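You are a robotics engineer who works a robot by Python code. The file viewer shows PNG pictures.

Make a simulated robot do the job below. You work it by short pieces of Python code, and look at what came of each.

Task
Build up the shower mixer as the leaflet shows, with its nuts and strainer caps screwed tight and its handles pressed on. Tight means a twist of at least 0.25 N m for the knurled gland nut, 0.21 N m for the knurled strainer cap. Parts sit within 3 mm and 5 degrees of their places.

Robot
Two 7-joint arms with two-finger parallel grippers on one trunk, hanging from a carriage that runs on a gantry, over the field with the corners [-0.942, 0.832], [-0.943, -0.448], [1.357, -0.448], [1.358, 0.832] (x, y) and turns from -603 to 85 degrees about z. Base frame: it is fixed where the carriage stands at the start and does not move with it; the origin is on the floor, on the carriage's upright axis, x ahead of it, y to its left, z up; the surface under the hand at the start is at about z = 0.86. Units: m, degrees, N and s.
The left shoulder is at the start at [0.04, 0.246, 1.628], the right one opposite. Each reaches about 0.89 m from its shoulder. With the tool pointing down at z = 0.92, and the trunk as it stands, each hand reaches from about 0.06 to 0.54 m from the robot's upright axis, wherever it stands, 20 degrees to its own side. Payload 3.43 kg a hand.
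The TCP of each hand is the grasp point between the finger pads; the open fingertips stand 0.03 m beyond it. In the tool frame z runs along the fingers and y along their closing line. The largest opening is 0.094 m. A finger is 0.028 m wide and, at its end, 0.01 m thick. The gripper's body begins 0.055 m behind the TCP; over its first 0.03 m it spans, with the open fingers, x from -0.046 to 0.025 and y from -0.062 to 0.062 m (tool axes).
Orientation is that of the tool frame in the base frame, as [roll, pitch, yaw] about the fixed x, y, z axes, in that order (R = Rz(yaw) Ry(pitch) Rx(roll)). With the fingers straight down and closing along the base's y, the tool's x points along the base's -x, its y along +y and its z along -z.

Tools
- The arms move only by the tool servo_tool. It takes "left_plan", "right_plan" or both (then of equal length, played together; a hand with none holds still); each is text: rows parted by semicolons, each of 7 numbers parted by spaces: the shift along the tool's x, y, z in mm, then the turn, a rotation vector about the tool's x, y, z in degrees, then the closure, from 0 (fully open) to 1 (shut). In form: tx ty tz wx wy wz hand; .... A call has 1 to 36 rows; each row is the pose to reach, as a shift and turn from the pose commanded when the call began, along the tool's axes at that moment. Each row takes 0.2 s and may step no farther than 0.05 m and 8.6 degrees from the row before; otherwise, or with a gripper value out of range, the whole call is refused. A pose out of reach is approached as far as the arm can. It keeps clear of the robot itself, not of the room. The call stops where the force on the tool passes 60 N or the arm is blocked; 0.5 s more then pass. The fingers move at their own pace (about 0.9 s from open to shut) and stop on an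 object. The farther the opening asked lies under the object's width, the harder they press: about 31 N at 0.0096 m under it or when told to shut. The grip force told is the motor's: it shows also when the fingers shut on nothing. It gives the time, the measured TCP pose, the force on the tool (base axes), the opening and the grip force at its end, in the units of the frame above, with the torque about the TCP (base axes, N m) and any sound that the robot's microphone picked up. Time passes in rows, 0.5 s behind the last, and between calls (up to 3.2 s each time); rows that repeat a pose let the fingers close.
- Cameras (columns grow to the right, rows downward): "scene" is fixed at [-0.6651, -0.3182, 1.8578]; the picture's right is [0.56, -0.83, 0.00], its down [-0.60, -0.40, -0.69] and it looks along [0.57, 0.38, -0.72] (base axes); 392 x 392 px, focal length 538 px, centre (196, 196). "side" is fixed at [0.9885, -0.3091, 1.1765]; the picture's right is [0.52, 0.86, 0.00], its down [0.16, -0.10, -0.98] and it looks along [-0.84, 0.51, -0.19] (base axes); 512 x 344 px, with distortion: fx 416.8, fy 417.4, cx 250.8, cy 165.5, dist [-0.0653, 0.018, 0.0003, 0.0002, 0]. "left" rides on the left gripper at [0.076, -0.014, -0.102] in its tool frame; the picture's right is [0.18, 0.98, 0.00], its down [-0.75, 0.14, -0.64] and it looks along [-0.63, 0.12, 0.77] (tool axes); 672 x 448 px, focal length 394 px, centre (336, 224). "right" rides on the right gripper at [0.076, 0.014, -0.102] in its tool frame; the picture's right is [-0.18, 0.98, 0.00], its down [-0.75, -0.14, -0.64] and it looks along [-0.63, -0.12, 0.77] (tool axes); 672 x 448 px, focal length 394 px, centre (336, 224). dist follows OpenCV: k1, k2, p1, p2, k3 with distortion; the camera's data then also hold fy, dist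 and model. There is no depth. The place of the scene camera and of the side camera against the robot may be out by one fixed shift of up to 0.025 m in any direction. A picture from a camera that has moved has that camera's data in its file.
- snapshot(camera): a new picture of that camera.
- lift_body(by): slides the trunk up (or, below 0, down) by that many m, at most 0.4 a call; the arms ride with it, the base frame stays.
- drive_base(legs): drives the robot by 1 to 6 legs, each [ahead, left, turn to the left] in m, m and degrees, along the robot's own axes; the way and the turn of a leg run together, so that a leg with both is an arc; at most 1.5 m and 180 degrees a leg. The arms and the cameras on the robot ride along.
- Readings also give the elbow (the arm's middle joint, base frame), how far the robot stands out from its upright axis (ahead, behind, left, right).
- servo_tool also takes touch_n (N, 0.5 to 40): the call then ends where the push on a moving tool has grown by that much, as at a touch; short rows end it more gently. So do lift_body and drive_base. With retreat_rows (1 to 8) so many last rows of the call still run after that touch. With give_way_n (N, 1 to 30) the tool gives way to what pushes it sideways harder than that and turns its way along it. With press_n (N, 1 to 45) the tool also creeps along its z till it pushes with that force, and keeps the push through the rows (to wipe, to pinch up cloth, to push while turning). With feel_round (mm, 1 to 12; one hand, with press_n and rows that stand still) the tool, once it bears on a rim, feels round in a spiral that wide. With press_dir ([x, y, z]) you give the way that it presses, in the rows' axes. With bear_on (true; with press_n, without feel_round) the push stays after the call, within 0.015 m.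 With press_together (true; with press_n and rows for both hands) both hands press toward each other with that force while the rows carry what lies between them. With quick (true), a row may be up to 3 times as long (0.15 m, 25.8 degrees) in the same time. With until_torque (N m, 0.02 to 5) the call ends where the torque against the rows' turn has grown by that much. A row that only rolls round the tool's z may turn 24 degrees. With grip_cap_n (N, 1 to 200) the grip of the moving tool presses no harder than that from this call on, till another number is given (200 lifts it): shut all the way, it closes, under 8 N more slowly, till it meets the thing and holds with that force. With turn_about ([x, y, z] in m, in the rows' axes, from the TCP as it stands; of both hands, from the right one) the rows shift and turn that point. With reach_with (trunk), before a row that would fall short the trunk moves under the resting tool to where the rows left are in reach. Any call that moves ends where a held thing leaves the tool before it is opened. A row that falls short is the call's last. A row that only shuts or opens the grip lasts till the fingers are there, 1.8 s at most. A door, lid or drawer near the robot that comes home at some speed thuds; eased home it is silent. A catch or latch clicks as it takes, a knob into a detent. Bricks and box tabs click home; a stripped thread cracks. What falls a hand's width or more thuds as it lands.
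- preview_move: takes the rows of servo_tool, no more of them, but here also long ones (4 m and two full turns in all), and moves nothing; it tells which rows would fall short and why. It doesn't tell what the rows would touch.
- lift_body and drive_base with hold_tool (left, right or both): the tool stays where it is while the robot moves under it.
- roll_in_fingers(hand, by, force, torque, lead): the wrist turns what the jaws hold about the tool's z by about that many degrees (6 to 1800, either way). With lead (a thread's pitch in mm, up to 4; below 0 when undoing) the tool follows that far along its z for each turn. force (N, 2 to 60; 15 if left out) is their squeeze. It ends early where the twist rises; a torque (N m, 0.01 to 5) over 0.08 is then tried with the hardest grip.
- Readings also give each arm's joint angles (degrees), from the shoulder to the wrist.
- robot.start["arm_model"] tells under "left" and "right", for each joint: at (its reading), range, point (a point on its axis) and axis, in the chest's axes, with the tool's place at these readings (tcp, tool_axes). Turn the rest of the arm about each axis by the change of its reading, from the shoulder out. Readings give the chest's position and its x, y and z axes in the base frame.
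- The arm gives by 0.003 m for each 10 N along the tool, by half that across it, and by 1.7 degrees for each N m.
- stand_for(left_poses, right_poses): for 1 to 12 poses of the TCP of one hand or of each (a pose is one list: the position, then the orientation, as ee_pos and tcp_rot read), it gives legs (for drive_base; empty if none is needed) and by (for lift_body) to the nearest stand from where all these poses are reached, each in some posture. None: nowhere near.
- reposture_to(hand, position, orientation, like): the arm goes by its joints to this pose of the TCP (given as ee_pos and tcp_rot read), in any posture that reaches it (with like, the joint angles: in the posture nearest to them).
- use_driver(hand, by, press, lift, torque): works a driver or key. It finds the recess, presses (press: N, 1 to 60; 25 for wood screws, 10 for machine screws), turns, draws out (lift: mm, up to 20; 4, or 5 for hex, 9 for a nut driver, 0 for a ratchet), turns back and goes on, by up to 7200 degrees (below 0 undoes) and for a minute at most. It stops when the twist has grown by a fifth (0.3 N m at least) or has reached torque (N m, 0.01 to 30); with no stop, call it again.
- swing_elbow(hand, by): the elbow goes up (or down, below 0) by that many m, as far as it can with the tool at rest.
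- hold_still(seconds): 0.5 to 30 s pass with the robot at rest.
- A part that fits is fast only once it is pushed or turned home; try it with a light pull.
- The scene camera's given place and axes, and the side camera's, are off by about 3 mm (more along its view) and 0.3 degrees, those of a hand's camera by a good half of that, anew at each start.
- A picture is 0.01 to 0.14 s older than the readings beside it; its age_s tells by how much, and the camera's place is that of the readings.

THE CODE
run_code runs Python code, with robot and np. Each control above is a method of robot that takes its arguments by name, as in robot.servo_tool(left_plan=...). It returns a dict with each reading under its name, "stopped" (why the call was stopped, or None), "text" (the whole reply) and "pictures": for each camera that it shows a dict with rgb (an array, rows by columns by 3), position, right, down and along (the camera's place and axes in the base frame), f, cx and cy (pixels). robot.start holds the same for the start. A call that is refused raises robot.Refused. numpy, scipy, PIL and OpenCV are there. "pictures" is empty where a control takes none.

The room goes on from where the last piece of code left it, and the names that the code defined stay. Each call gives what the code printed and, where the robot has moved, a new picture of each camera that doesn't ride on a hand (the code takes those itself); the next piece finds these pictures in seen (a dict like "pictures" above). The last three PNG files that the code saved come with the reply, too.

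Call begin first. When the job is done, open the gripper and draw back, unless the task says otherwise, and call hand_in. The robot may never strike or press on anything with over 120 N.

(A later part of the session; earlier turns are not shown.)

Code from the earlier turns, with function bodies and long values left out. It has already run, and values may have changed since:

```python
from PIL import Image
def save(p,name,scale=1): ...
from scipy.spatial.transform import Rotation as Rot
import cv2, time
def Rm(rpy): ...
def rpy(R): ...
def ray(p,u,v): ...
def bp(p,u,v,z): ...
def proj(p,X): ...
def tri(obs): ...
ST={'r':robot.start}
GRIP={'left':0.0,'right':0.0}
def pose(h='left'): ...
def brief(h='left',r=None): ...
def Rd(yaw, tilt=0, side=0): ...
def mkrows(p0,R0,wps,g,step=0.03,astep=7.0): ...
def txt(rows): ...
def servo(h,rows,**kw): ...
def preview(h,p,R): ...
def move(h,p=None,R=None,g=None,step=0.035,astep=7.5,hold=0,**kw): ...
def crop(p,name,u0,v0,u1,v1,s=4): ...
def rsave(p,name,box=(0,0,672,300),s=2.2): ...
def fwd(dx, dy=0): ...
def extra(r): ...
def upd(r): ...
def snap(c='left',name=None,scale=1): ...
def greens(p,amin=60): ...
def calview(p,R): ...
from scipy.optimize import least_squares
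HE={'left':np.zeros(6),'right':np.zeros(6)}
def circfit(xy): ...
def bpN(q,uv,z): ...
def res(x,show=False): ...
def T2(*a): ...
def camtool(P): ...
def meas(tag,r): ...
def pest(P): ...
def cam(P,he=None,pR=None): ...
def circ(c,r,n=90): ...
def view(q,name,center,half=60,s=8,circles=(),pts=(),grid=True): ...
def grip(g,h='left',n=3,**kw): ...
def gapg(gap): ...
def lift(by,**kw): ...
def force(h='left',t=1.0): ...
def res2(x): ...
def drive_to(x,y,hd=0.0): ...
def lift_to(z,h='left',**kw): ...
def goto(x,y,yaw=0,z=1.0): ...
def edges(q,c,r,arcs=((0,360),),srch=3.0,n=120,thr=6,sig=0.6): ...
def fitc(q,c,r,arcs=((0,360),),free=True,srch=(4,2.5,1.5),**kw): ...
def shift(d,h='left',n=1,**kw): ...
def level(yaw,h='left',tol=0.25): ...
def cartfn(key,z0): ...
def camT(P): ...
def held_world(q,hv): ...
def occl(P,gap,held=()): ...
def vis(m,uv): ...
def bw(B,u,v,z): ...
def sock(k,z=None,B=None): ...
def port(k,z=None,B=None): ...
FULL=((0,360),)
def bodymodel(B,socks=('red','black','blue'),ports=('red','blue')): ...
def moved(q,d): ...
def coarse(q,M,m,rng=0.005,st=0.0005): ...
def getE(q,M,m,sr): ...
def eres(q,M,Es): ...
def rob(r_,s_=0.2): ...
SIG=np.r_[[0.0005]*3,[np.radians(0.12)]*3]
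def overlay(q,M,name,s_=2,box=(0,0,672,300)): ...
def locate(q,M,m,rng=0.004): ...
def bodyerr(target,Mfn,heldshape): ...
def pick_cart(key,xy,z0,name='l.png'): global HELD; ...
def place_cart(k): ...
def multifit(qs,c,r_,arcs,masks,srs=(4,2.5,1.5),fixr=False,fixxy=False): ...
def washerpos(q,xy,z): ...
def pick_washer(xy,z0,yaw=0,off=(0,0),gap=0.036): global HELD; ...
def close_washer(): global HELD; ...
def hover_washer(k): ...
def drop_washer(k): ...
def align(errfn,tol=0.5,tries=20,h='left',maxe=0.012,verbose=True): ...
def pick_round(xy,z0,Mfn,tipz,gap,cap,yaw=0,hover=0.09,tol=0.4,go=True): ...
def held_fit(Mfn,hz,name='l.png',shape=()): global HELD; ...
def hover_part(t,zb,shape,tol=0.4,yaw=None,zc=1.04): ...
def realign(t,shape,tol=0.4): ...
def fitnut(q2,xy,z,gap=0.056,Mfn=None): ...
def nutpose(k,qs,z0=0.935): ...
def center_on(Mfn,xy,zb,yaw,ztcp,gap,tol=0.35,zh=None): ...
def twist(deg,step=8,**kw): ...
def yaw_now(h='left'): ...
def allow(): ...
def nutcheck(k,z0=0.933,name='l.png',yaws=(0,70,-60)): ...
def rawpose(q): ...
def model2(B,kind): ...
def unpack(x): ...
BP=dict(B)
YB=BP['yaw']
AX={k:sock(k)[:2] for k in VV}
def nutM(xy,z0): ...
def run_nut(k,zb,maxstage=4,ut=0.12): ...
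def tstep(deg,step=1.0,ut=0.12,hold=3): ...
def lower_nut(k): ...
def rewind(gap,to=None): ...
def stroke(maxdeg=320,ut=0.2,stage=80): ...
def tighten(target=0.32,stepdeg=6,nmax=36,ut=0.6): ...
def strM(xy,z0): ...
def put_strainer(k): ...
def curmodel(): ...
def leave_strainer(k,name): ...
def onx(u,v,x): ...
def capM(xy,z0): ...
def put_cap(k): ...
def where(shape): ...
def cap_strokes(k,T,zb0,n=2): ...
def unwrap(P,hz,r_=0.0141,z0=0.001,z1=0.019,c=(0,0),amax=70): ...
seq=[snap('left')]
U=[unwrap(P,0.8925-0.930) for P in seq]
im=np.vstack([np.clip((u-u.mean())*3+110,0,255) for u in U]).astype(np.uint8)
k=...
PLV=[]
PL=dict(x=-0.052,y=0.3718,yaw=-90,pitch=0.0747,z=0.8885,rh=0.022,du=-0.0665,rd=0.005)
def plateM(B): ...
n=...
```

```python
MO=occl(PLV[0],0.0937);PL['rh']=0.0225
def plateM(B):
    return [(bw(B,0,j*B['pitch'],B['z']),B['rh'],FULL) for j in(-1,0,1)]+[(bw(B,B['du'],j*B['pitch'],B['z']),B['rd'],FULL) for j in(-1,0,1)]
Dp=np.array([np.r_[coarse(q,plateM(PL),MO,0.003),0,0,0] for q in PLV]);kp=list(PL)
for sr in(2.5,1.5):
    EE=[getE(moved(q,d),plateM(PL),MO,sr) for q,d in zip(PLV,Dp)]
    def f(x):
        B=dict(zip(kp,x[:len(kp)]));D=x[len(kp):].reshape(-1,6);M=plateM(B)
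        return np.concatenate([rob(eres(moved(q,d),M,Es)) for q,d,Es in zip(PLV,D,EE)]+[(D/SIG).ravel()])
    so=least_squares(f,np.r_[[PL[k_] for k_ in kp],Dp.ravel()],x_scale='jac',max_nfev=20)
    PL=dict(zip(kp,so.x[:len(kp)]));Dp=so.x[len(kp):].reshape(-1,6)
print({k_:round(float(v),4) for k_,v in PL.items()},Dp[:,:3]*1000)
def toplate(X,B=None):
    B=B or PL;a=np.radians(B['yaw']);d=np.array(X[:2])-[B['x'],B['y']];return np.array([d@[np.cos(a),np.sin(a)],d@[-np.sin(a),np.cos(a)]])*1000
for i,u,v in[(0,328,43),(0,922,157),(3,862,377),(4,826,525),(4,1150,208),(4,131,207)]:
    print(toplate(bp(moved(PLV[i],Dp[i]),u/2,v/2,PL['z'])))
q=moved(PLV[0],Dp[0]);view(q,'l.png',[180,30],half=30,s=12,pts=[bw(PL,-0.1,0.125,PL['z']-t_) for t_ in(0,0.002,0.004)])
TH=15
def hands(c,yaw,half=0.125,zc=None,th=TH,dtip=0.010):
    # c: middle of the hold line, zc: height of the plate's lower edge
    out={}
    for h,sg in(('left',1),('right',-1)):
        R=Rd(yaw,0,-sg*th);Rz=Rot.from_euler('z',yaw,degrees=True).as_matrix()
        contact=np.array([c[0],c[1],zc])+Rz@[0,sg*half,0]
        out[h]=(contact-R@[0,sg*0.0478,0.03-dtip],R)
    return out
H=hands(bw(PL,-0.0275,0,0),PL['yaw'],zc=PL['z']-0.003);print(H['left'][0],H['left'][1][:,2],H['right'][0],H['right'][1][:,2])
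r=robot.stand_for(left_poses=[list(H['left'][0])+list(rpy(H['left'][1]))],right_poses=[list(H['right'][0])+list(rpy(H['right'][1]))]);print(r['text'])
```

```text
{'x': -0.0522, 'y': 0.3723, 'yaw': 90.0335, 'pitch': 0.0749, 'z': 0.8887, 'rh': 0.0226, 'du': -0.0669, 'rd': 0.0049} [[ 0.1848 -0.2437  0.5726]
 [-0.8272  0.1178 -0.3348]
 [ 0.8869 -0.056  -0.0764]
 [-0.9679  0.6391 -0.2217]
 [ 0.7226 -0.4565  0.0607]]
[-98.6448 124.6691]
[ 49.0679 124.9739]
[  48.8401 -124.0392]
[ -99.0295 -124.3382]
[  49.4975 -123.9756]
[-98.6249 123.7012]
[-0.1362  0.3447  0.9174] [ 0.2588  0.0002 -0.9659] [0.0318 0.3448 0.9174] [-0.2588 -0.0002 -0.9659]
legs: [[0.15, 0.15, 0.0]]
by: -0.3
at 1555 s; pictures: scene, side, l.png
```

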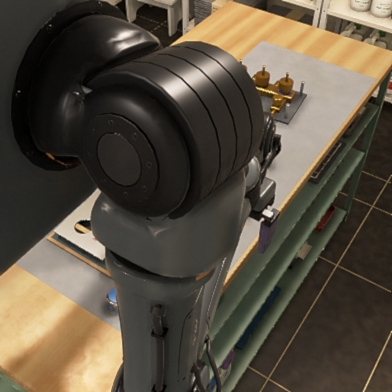

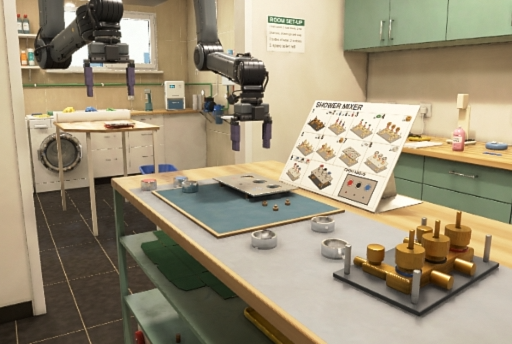

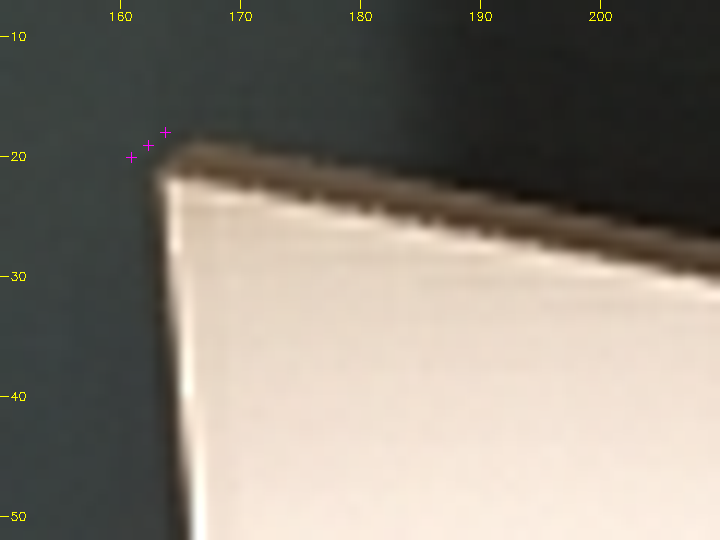

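```python
def move2(H,step=0.03,astep=6,hold=1,**kw):
    n=1;P0={h:pose(h) for h in H}
    for h in H:
        n=max(n,int(np.ceil(np.linalg.norm(H[h][0]-P0[h][0])/step)),int(np.ceil(np.degrees(Rot.from_matrix(P0[h][1].T@H[h][1]).magnitude())/astep)))
    plans={}
    for h in H:
        p0,R0=P0[h];t=R0.T@(H[h][0]-p0)*1000;rv=np.degrees(Rot.from_matrix(R0.T@H[h][1]).as_rotvec())
        rows=[list(t*(i+1)/n)+list(rv*(i+1)/n)+[GRIP[h]] for i in range(n)];plans[h+'_plan']=txt(rows+[rows[-1]]*hold)
    if kw.pop('prev',False): print(robot.preview_move(**plans)['text']);return
    return upd(robot.servo_tool(**plans,**kw))
def both():
    brief('left');brief('right')
drive_to(-0.09,-0.01,0)
r=ST['r'];bx,by,hd=r['robot x, y, heading'];print(r['chest position'],r['trunk travel left (down, up)']);both()
H=hands([bx+0.36,by],hd+6,half=0.1243+0.015,zc=1.0,dtip=0.008)
move2(H,prev=True)
r=move2(H);both();print(r['left_joint angles'],r['right_joint angles'],r['left_elbow'],r['right_elbow'],r['trunk travel left (down, up)'])
print(H['left'][0],H['right'][0])
```

```text
[-0.0919, -0.0112, 1.6154] [-0.768, 0.013]
t 1557.3 left [0.3255, 0.2076, 1.0198] [-179.8, -0.2, -179.9] F [0.5, 0.0, 0.8] M [-0.02, -0.02, 0.02] gap 0.0935 gf 0.1 stop None {}
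t 1557.3 right [0.2374, -0.1661, 1.1793] [179.7, 0.1, 179.4] F [0.1, 0.1, 0.5] M [-0.01, 0.0, 0.01] gap 0.0941 gf 0.1 stop None {}
right hand would fall short: row 5, 6, 7 (row 5: the arm would meet the robot's body; short by 0.009 m and 1.0 degrees; another posture of the arm reaches the last pose; with reach_with the robot looks for a place from which the rows are in reach)
  >> right hand out of reach, approached as far as the arm can: row 5 (row 5: the arm would meet the robot's body; short by 0.009 m and 1.0 degrees)
t 1559.4 left [0.2692, 0.1071, 1.0321] [-167.4, 0.0, -174.9] F [-0.7, -0.5, 0.8] M [-0.02, -0.03, 0.02] gap 0.0935 gf 0.1 stop None {}
t 1559.4 right [0.2696, -0.1224, 1.0642] [168.2, -0.2, -175.5] F [0.7, 0.9, -0.1] M [0.02, 0.03, 0.03] gap 0.0941 gf 0.1 stop None {}
[-9.7, -7.8, 1.0, 93.7, -36.4, -81.5, 39.0] [-11.5, -11.1, -4.7, 100.2, -3.9, -90.0, 1.8] [-0.0757, 0.1898, 1.2818] [-0.0875, -0.1863, 1.2855] [-0.768, 0.013]
[0.2579 0.0852 1.0336] [ 0.2785 -0.1114  1.0336]
at 1559 s; pictures: scene, side
```

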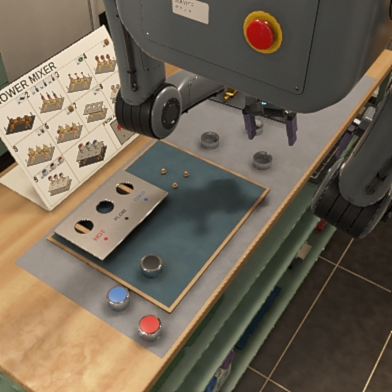

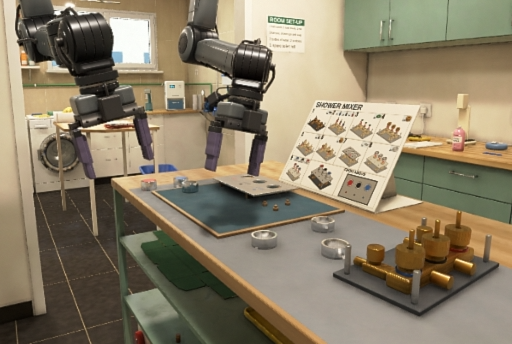

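```python
both()
print(ST['r']['text'])
print(PL, BP)
```

```text
t 1559.4 left [0.2692, 0.1071, 1.0321] [-167.4, 0.0, -174.9] F [-0.7, -0.5, 0.8] M [-0.02, -0.03, 0.02] gap 0.0935 gf 0.1 stop None {}
t 1559.4 right [0.2696, -0.1224, 1.0642] [168.2, -0.2, -175.5] F [0.7, 0.9, -0.1] M [0.02, 0.03, 0.03] gap 0.0941 gf 0.1 stop None {}
time: 1559.4
left_ee_pos: [0.2692, 0.1071, 1.0321]
left_tcp_rot: [-167.4, 0.0, -174.9]
left_wrist_force: [-0.7, -0.5, 0.8]
left_moment: [-0.02, -0.03, 0.02]
left_finger_gap: 0.0935
left_gripper_force: 0.1
left_joint angles: [-9.7, -7.8, 1.0, 93.7, -36.4, -81.5, 39.0]
left_elbow: [-0.0757, 0.1898, 1.2818]
right_ee_pos: [0.2696, -0.1224, 1.0642]
right_tcp_rot: [168.2, -0.2, -175.5]
right_wrist_force: [0.7, 0.9, -0.1]
right_moment: [0.02, 0.03, 0.03]
right_finger_gap: 0.0941
right_gripper_force: 0.1
right_joint angles: [-11.5, -11.1, -4.7, 100.2, -3.9, -90.0, 1.8]
right_elbow: [-0.0875, -0.1863, 1.2855]
right hand out of reach, approached as far as the arm can: row 5 (row 5: the arm would meet the robot's body; short by 0.009 m and 1.0 degrees)
left joints allow a turn about the tool's z of: [340.0, -40.0]
right joints allow a turn about the tool's z of: [160.0, 0.0]
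trunk travel left (down, up): [-0.768, 0.013]
robot x, y, heading: [-0.0913, -0.0132, -0.0]
stands out: [0.412, 0.094, 0.311, 0.313]
chest position: [-0.0905, -0.0105, 1.6159]
chest axes: [[1.0, -0.0011, 0.0], [0.0011, 1.0, 0.0001], [0.0, -0.0001, 1.0]]
{'x': np.float64(-0.05222135761808509), 'y': np.float64(0.37228815539447113), 'yaw': np.float64(90.03353941687476), 'pitch': np.float64(0.07488467584322718), 'z': np.float64(0.8886608564168594), 'rh': np.float64(0.022569217201589435), 'du': np.float64(-0.06690733849941287), 'rd': np.float64(0.004858037989824547)} {'x': np.float64(0.5974300937241421), 'y': np.float64(0.30089700285832727), 'yaw': np.float64(6.191410419254452), 'pitch': np.float64(0.07474377710022044), 'zs': np.float64(0.9161802068928446), 'ri': np.float64(0.012895294619401372), 'ro': np.float64(0.016989772651686188), 'pu': np.float64(-0.06182360019208161), 'zp': np.float64(0.9022772864917721), 'pi': np.float64(0.0073795656699995535), 'po': np.float64(0.010518013434716393), 'fu': np.float64(0.036572698037303765), 'nu': np.float64(-0.08661335274950945), 'pv': np.float64(0.11438267204900535), 'zt': np.float64(0.9207056760467047), 'rt': np.float64(0.00416924805076404), 'zr': np.float64(0.8942490012239724), 'rr': np.float64(0.01954730284210682), 'zn': np.float64(0.9343006560231951), 'rn': np.float64(0.020924491894885718), 'rh': np.float64(0.005358559235797055), 'zc': np.float64(0.9264589865048211), 'rc': np.float64(0.012335804660131785)}
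at 1559 s; pictures: none, as the robot has not moved
```

```python
for h in ('right','left'):
    r=upd(robot.swing_elbow(hand=h,by=0.04))
    print(h, r[h+'_joint angles'], r[h+'_elbow'], r['stopped'])
both()
snap('scene','s.png',2); snap('side','d.png',2)
```

```text
>> right hand out of reach, approached as far as the arm can: row 1
right [-11.5, -11.0, -4.7, 100.2, -3.9, -90.0, 1.8] [-0.0875, -0.1863, 1.2855] None
left [14.7, 26.6, -42.7, 88.7, -66.3, -48.2, 112.1] [0.0504, 0.3683, 1.3195] None
t 1562.0 left [0.2691, 0.1071, 1.0318] [-167.5, 0.0, -174.9] F [1.4, 0.6, -0.4] M [0.04, 0.0, 0.0] gap 0.0935 gf 0.0 stop None {}
t 1562.0 right [0.2693, -0.1227, 1.0642] [168.3, -0.2, -175.4] F [0.4, 0.4, -0.4] M [0.01, -0.01, 0.02] gap 0.0941 gf 0.0 stop None {}
at 1562 s; pictures: scene, side, s.png, d.png
```

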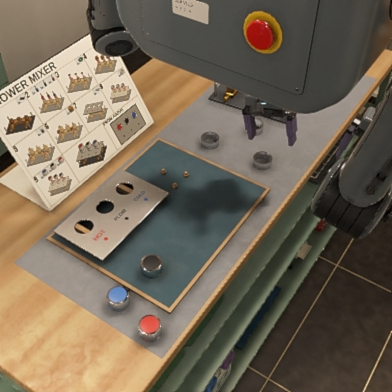

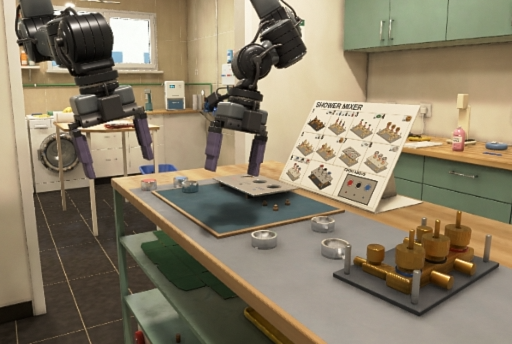

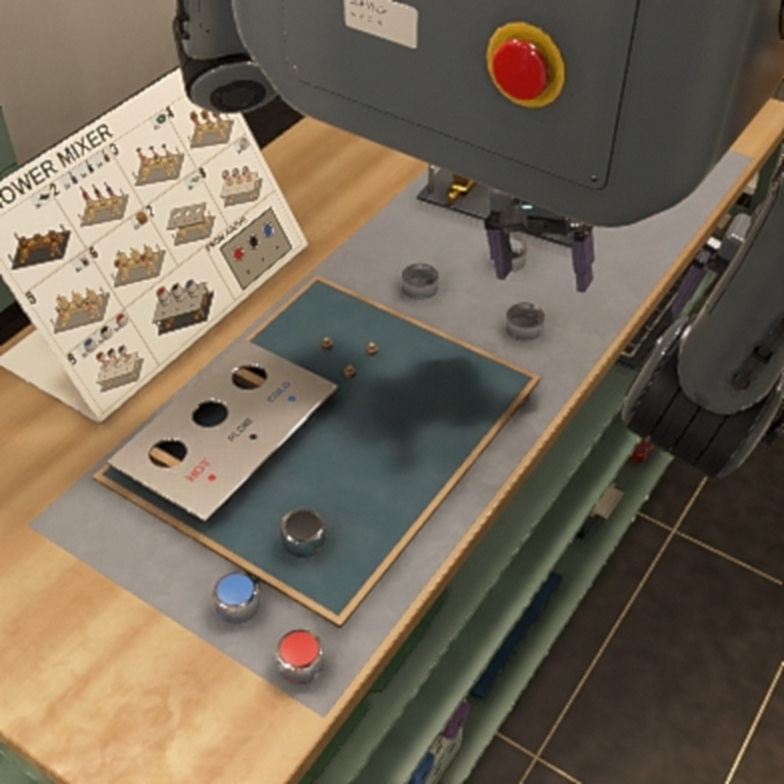

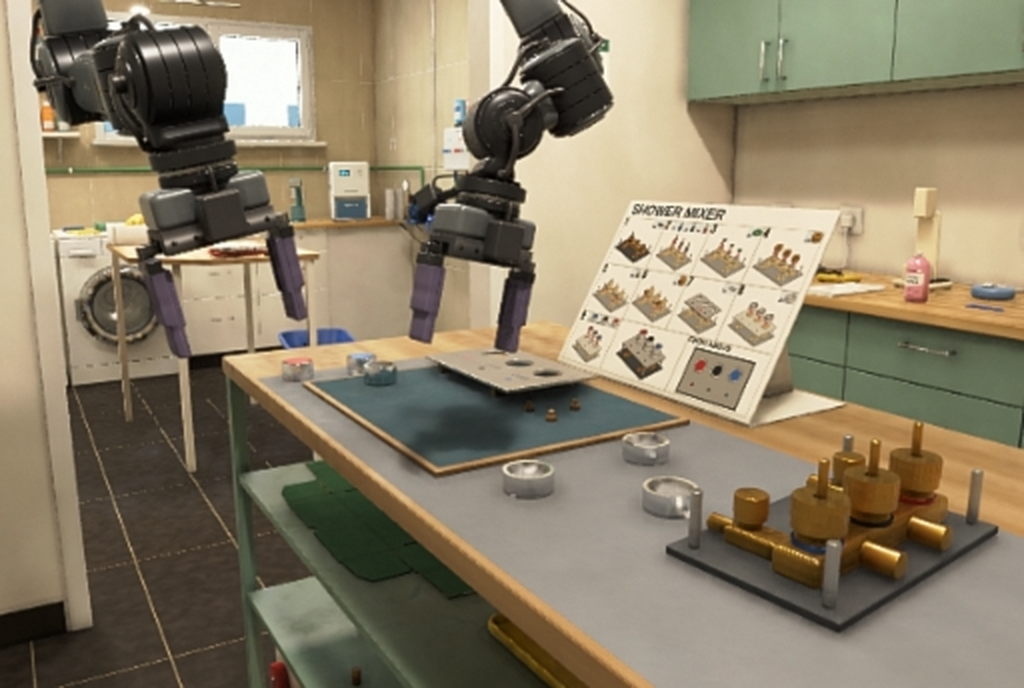

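```python
am=robot.start['arm_model']
from scipy.optimize import least_squares
def fk(h,q):
    m=am[h];R=np.eye(3);t=np.zeros(3);pts=[]
    for i in range(7):
        pts.append(R@np.array(m['point'][i])+t)
        a=np.array(m['axis'][i]);a=a/np.linalg.norm(a);p=np.array(m['point'][i])
        Ri=Rot.from_rotvec(a*np.radians(q[i]-m['at'][i])).as_matrix()
        t=t+R@(p-Ri@p);R=R@Ri
    return R@np.array(m['tcp'])+t,R@np.array(m['tool_axes']).T,pts
def chest():
    return np.array(ST['r']['chest position']),np.array(ST['r']['chest axes']).T
def ik(h,p,R,q0,j2):
    c,A=chest();pc=A.T@(p-c);Rc=A.T@R
    def f(q):
        pp,RR,_=fk(h,q);return np.r_[(pp-pc)*1000,np.degrees(Rot.from_matrix(RR.T@Rc).as_rotvec())*3,(q[1]-j2)*1]
    s=least_squares(f,q0);return s.x,np.abs(s.fun).max()
for h in('left','right'):
    c,A=chest();p,R,_=fk(h,ST['r'][h+'_joint angles']);print(h,(c+A@p).round(4),pose(h)[0])
bx,by,hd=ST['r']['robot x, y, heading']
for dist in(0.36,0.42):
  H=hands([bx+dist,by],hd+6,half=0.1393,zc=1.0,dtip=0.008)
  for h in H:
    q=np.array([14.7, 26.6, -42.7, 88.7, -66.3, -48.2, 112.1])
    for j2 in(26,18,10,2):
        q,e=ik(h,*H[h],q,j2);print(dist,h,q.round(0),round(e,2),fk(h,q)[2][3].round(3))
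```

```text
left [0.2695 0.1066 1.0319] [0.2691 0.1071 1.0318]
right [ 0.2697 -0.1238  1.0648] [ 0.2693 -0.1227  1.0642]
0.36 left [ 13.  26. -44.  91. -64. -48. 113.] 0.0 [ 0.133  0.375 -0.301]
0.36 left [  5.  18. -28.  90. -67. -57. 102.] 0.0 [ 0.095  0.337 -0.323]
0.36 left [ -1.  10. -17.  90. -68. -65.  90.] 0.0 [ 0.066  0.296 -0.336]
0.36 left [ -5.   2.  -7.  91. -63. -72.  76.] 0.0 [ 0.041  0.254 -0.34 ]
0.36 right [ 21.  26. -49.  85. -67. -42. 105.] 0.0 [ 0.171 -0.374 -0.287]
0.36 right [ 12.  18. -31.  83. -73. -53.  95.] 0.0 [ 0.133 -0.336 -0.315]
0.36 right [  6.  10. -17.  83. -75. -63.  85.] 0.0 [ 0.106 -0.296 -0.33 ]
0.36 right [  2.   2.  -6.  83. -74. -72.  73.] 0.0 [ 0.084 -0.255 -0.337]
0.42 left [ 28.  26. -55.  80. -62. -38. 116.] 0.0 [ 0.202  0.372 -0.272]
0.42 left [ 16.  18. -34.  79. -67. -51. 103.] 0.0 [ 0.158  0.334 -0.307]
0.42 left [ 10.  10. -19.  79. -67. -61.  91.] 0.0 [ 0.127  0.295 -0.325]
0.42 left [  5.   2.  -8.  80. -63. -71.  76.] 0.0 [ 0.101  0.254 -0.335]
0.42 right [ 39.  26. -68.  74. -62. -27. 111.] 0.0 [ 0.247 -0.369 -0.24 ]
0.42 right [ 24.  18. -39.  71. -70. -45.  95.] 0.0 [ 0.196 -0.332 -0.29 ]
0.42 right [ 17.  10. -21.  70. -72. -59.  83.] 0.0 [ 0.165 -0.294 -0.313]
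0.42 right [ 12.   2.  -7.  71. -69. -70.  69.] 0.0 [ 0.141 -0.254 -0.325]
at 1562 s; pictures: none, as the robot has not moved
```

```python
H=hands([bx+0.36,by],hd+6,half=0.1393,zc=1.0,dtip=0.008)
move('left',H['left'][0]+[0,0.12,0.02],H['left'][1],hold=1)
pr=H['right'][0]+[0,-0.06,0.03]
q,e=ik('right',pr,H['right'][1],np.array([12,18,-31,83,-73,-53,95.]),22);print(q.round(0),e)
rpy=Rot.from_matrix(H['right'][1]).as_euler('xyz',degrees=True)
r=upd(robot.reposture_to(hand='right',position=[float(x) for x in pr],orientation=[float(x) for x in rpy],like=[float(x) for x in q]))
print(r['right_joint angles'],r['left_joint angles']);both()
move2(H,prev=True)
```

```text
[  9.  22. -22.  89. -85. -51.  99.] 1.3322676295501878e-12
[14.8, 29.6, -34.2, 90.6, -78.1, -42.7, 104.1] [8.7, 39.6, -34.5, 96.3, -68.0, -37.5, 109.9]
t 1565.8 left [0.2577, 0.2032, 1.0528] [-164.8, 0.1, -174.0] F [0.0, 0.2, 0.6] M [-0.02, -0.01, 0.02] gap 0.0935 gf 0.0 stop None {}
t 1565.8 right [0.2795, -0.1723, 1.063] [164.8, 0.1, -174.2] F [0.0, -0.3, 0.0] M [0.01, 0.01, 0.03] gap 0.0941 gf 0.1 stop None {}
every row is in reach
at 1566 s; pictures: scene, side
```

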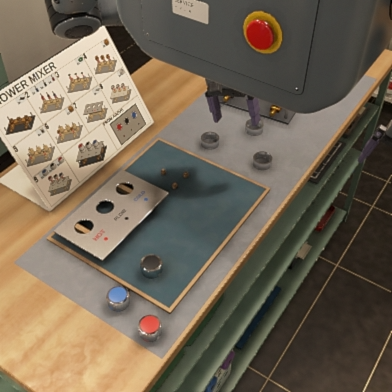

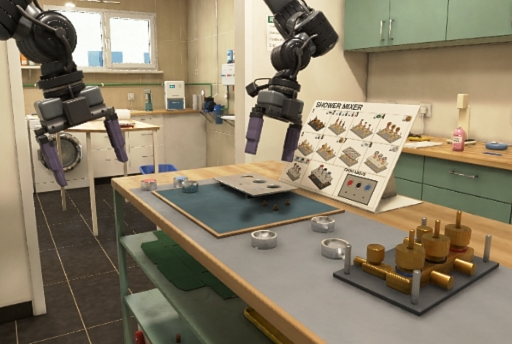

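```python
r=move2(H);both();print(r['left_joint angles'],r['right_joint angles'],r['stands out'],r['trunk travel left (down, up)'])
print(H['left'][0],H['right'][0])
snap('left','l.png',1);snap('right','r.png',1);snap('side','d.png',2)
```

```text
t 1567.4 left [0.259, 0.0861, 1.0319] [-164.8, 0.1, -174.0] F [0.0, 0.3, -0.7] M [0.02, -0.02, 0.0] gap 0.0935 gf 0.0 stop None {}
t 1567.4 right [0.2781, -0.1119, 1.0333] [165.4, 0.2, -173.9] F [-0.1, 0.2, 0.2] M [0.0, 0.03, 0.0] gap 0.0941 gf 0.1 stop None {}
[12.4, 25.6, -42.2, 90.5, -63.8, -48.3, 111.5] [17.7, 23.8, -42.9, 84.5, -69.5, -45.6, 102.4] [0.445, 0.094, 0.457, 0.447] [-0.768, 0.013]
[0.2583 0.0851 1.0336] [ 0.2789 -0.1115  1.0336]
at 1567 s; pictures: scene, side, l.png, r.png, d.png
```

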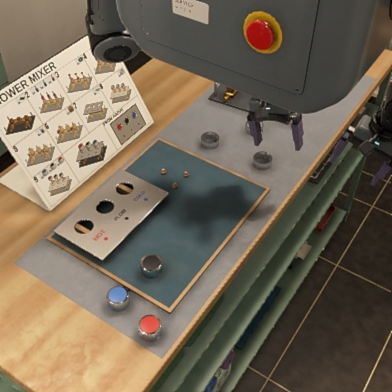

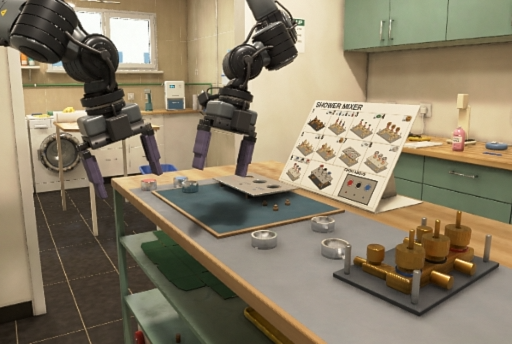

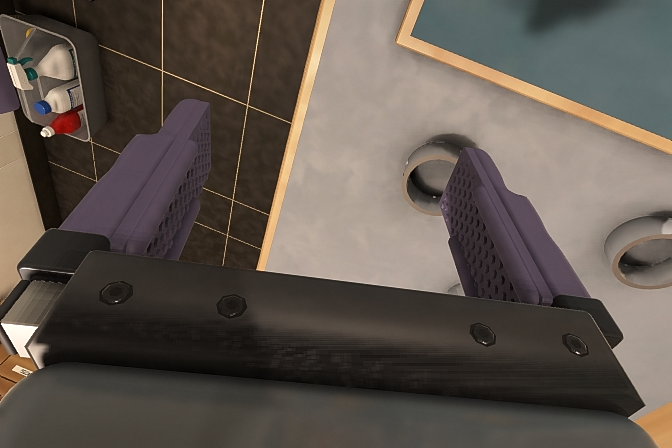

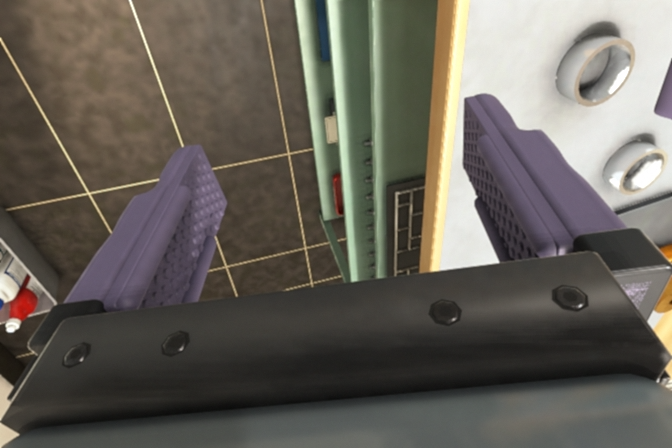

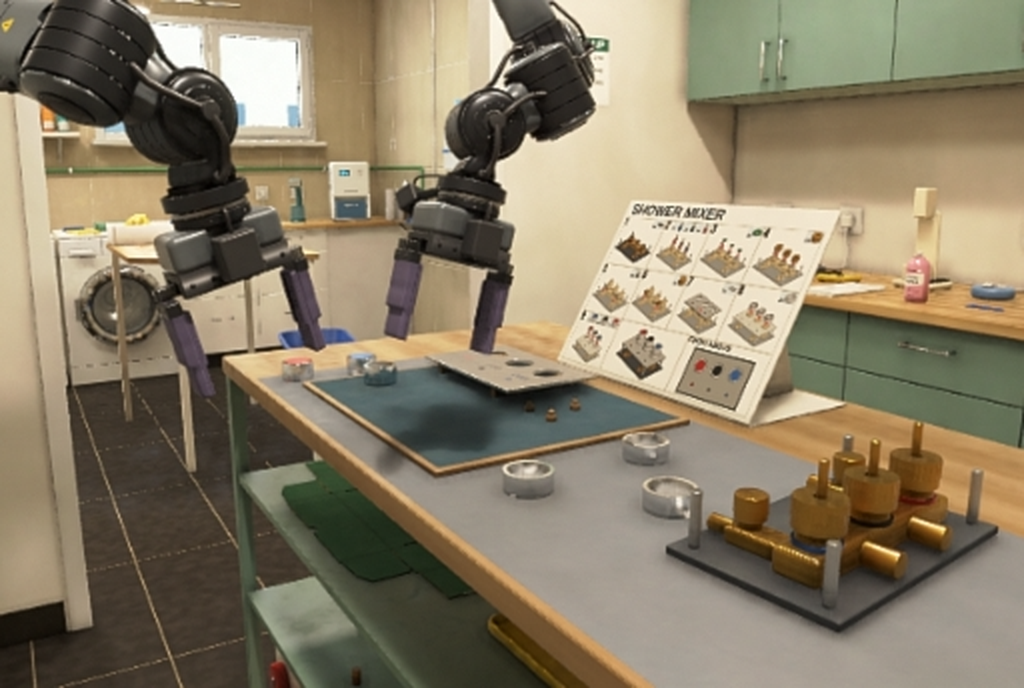

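```python
c0=bw(PL,-0.027,0,0);print(c0)
hdp=PL['yaw']-6
r=drive_to(c0[0]-0.36*np.cos(np.radians(hdp)),c0[1]-0.36*np.sin(np.radians(hdp)),hdp)
both();print(r['robot x, y, heading'])
Hp=hands(c0,PL['yaw'],half=0.1393,zc=1.0,dtip=0.008);print(Hp['left'][0],Hp['right'][0])
PLl=snap('left','l.png',1);PRr=snap('right','r.png',1);snap('side','d.png',2)
```

```text
[-0.0522  0.3453  0.    ]
t 1571.5 left [-0.16, 0.3476, 1.0324] [-164.8, 0.2, -88.1] F [0.3, -0.8, -0.1] M [0.0, 0.02, 0.04] gap 0.0935 gf 0.0 stop None {}
t 1571.5 right [0.0362, 0.3525, 1.0336] [165.3, 0.1, -88.2] F [0.2, -0.3, 0.0] M [0.0, -0.02, 0.01] gap 0.0941 gf 0.1 stop None {}
[-0.0886, -0.0102, 85.8]
[-0.151   0.3452  1.0336] [0.0466 0.3453 1.0336]
at 1571 s; pictures: scene, side, l.png, r.png, d.png
```

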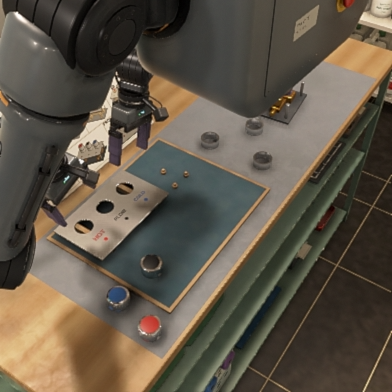

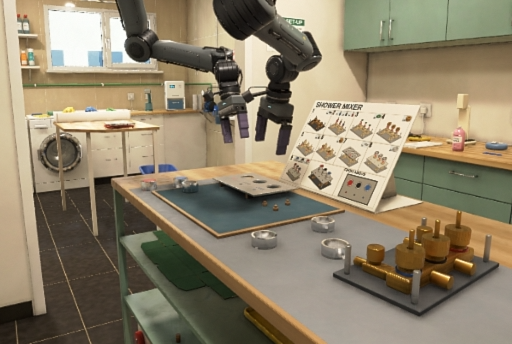

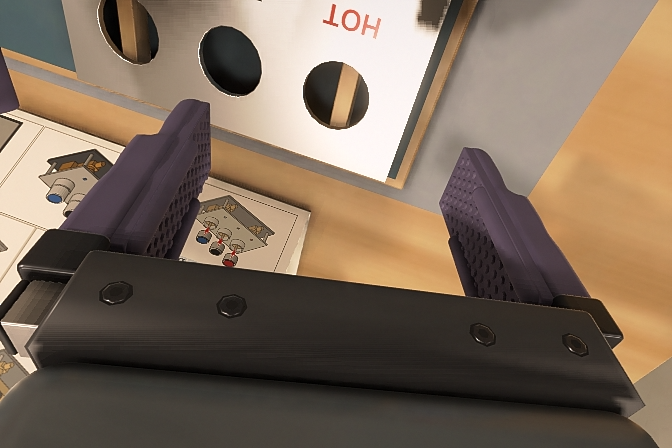

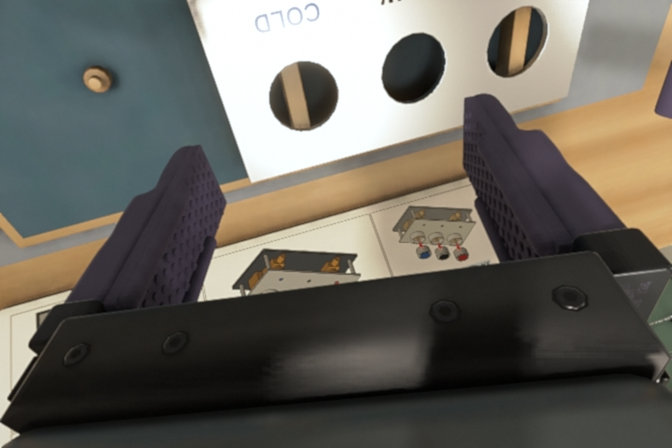

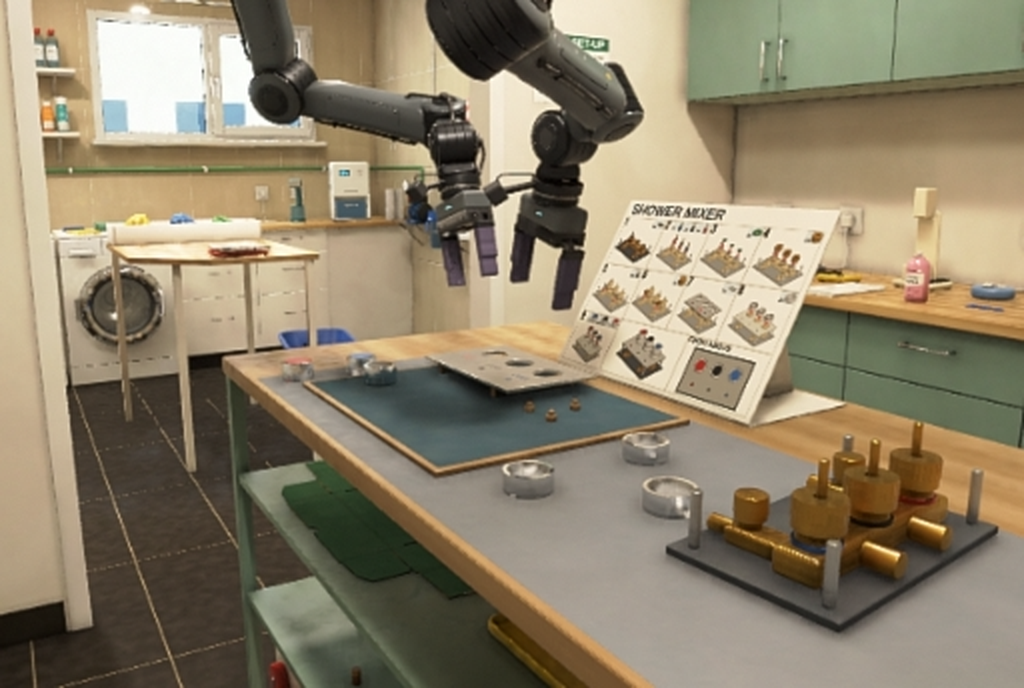

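```python
r=move2(Hp);both()
```

```text
t 1572.1 left [-0.1521, 0.3458, 1.0343] [-164.9, 0.1, -90.0] F [-0.5, 1.1, 0.0] M [0.01, 0.01, -0.02] gap 0.0935 gf 0.0 stop None {}
t 1572.1 right [0.0459, 0.3457, 1.0334] [164.9, 0.0, -90.1] F [0.1, 0.6, -0.6] M [0.01, 0.0, 0.02] gap 0.0941 gf 0.0 stop None {}
at 1572 s; pictures: scene, side
```

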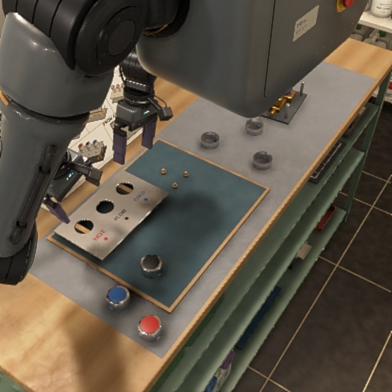

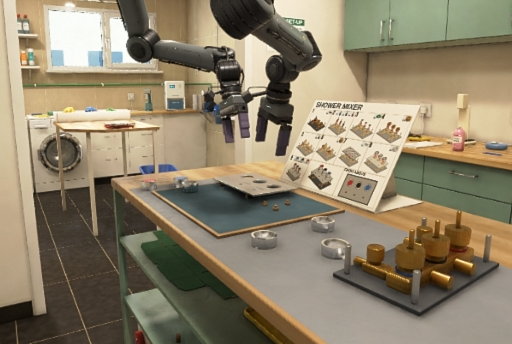

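```python
print(HE)
if 'right' not in HE: HE['right']=np.zeros(6)
def drawplate(q,B,name,M2=(),s_=2,box=(0,0,672,330)):
    im=overlay(q,plateM(B)+list(M2),None,s_,box)
    C=[bw(B,u,v,B['z']) for u,v in((-0.0988,-0.1243),(0.0492,-0.1243),(0.0492,0.1243),(-0.0988,0.1243))]
    for i in range(4):
        for t in np.linspace(0,1,50):
            X=C[i]*(1-t)+C[(i+1)%4]*t
            if (X-q['position'])@q['along']>0.02:
                a=(proj(q,X)-box[:2])*s_
                if abs(a).max()<1e4: cv2.circle(im,(int(a[0]),int(a[1])),1,(255,0,255),-1)
    Image.fromarray(im).save(name)
P1l=snap('left');P1r=snap('right')
lift(-0.05);both()
P2l=snap('left');P2r=snap('right')
drawplate(cam(P2l),PL,'l.png');drawplate(cam(P2r),PL,'r.png')
```

```text
{'left': array([-0.    , -0.0003, -0.0017, -0.0025,  0.0027,  0.0007]), 'right': array([0., 0., 0., 0., 0., 0.])}
t 1573.3 left [-0.1507, 0.3454, 0.9842] [-165.0, 0.0, -90.0] F [-0.4, 0.6, -0.4] M [0.01, -0.02, -0.03] gap 0.0935 gf 0.1 stop None {}
t 1573.3 right [0.0459, 0.3456, 0.9828] [165.0, 0.0, -90.1] F [0.6, -0.8, 0.6] M [0.04, 0.03, 0.01] gap 0.0941 gf 0.0 stop None {}
at 1573 s; pictures: scene, side, l.png, r.png
```

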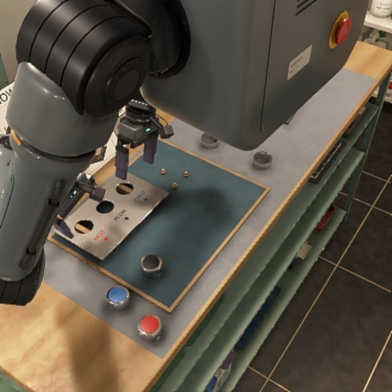

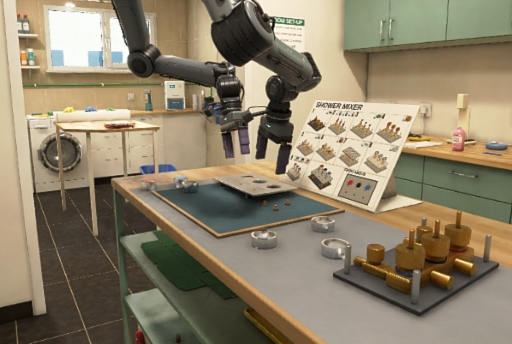

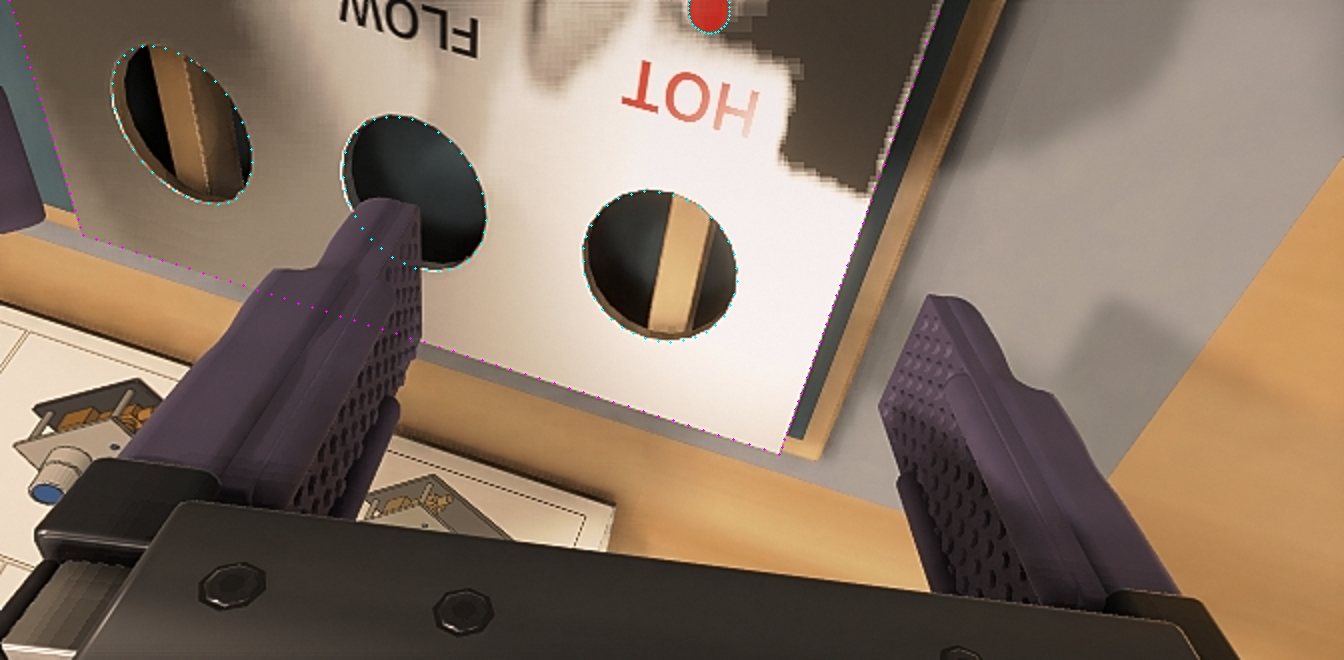

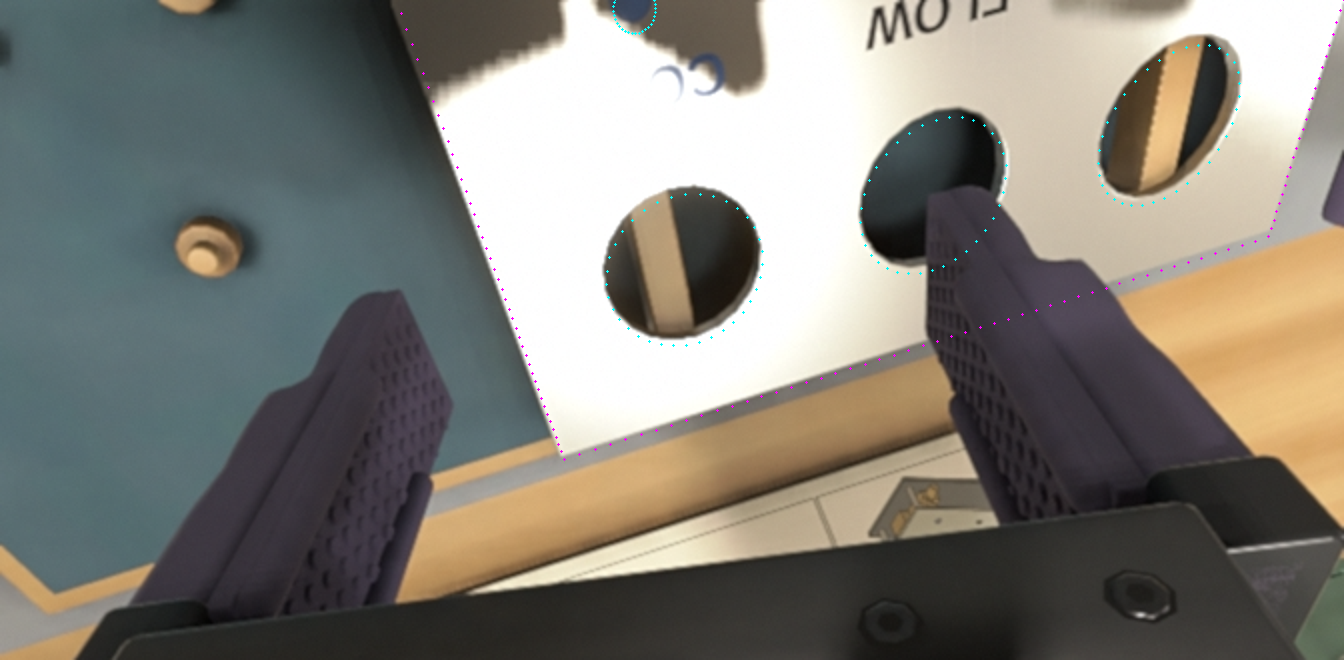

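```python
Hg=hands(c0,PL['yaw'],half=0.1393,zc=0.884,dtip=0.008)
dz=Hg['left'][0][2]-(pose('left')[0][2]+pose('right')[0][2])/2;print(dz)
r=lift(dz,touch_n=4);both()
P3l=snap('left');P3r=snap('right')
drawplate(cam(P3l),PL,'l.png');drawplate(cam(P3r),PL,'r.png')
d=snap('side');Image.fromarray(d['rgb']).crop((180,120,340,230)).resize((960,660),Image.BICUBIC).save('d.png')
```

```text
-0.06587808146574003
t 1578.0 left [-0.1523, 0.3461, 0.9184] [-164.9, 0.0, -90.0] F [0.1, 0.0, 0.2] M [0.02, 0.0, 0.02] gap 0.0935 gf 0.0 stop None {}
t 1578.0 right [0.0471, 0.3456, 0.9176] [165.0, 0.0, -90.1] F [0.1, 0.1, 0.1] M [0.01, -0.02, -0.01] gap 0.0941 gf 0.0 stop None {}
at 1578 s; pictures: scene, side, l.png, r.png, d.png
```

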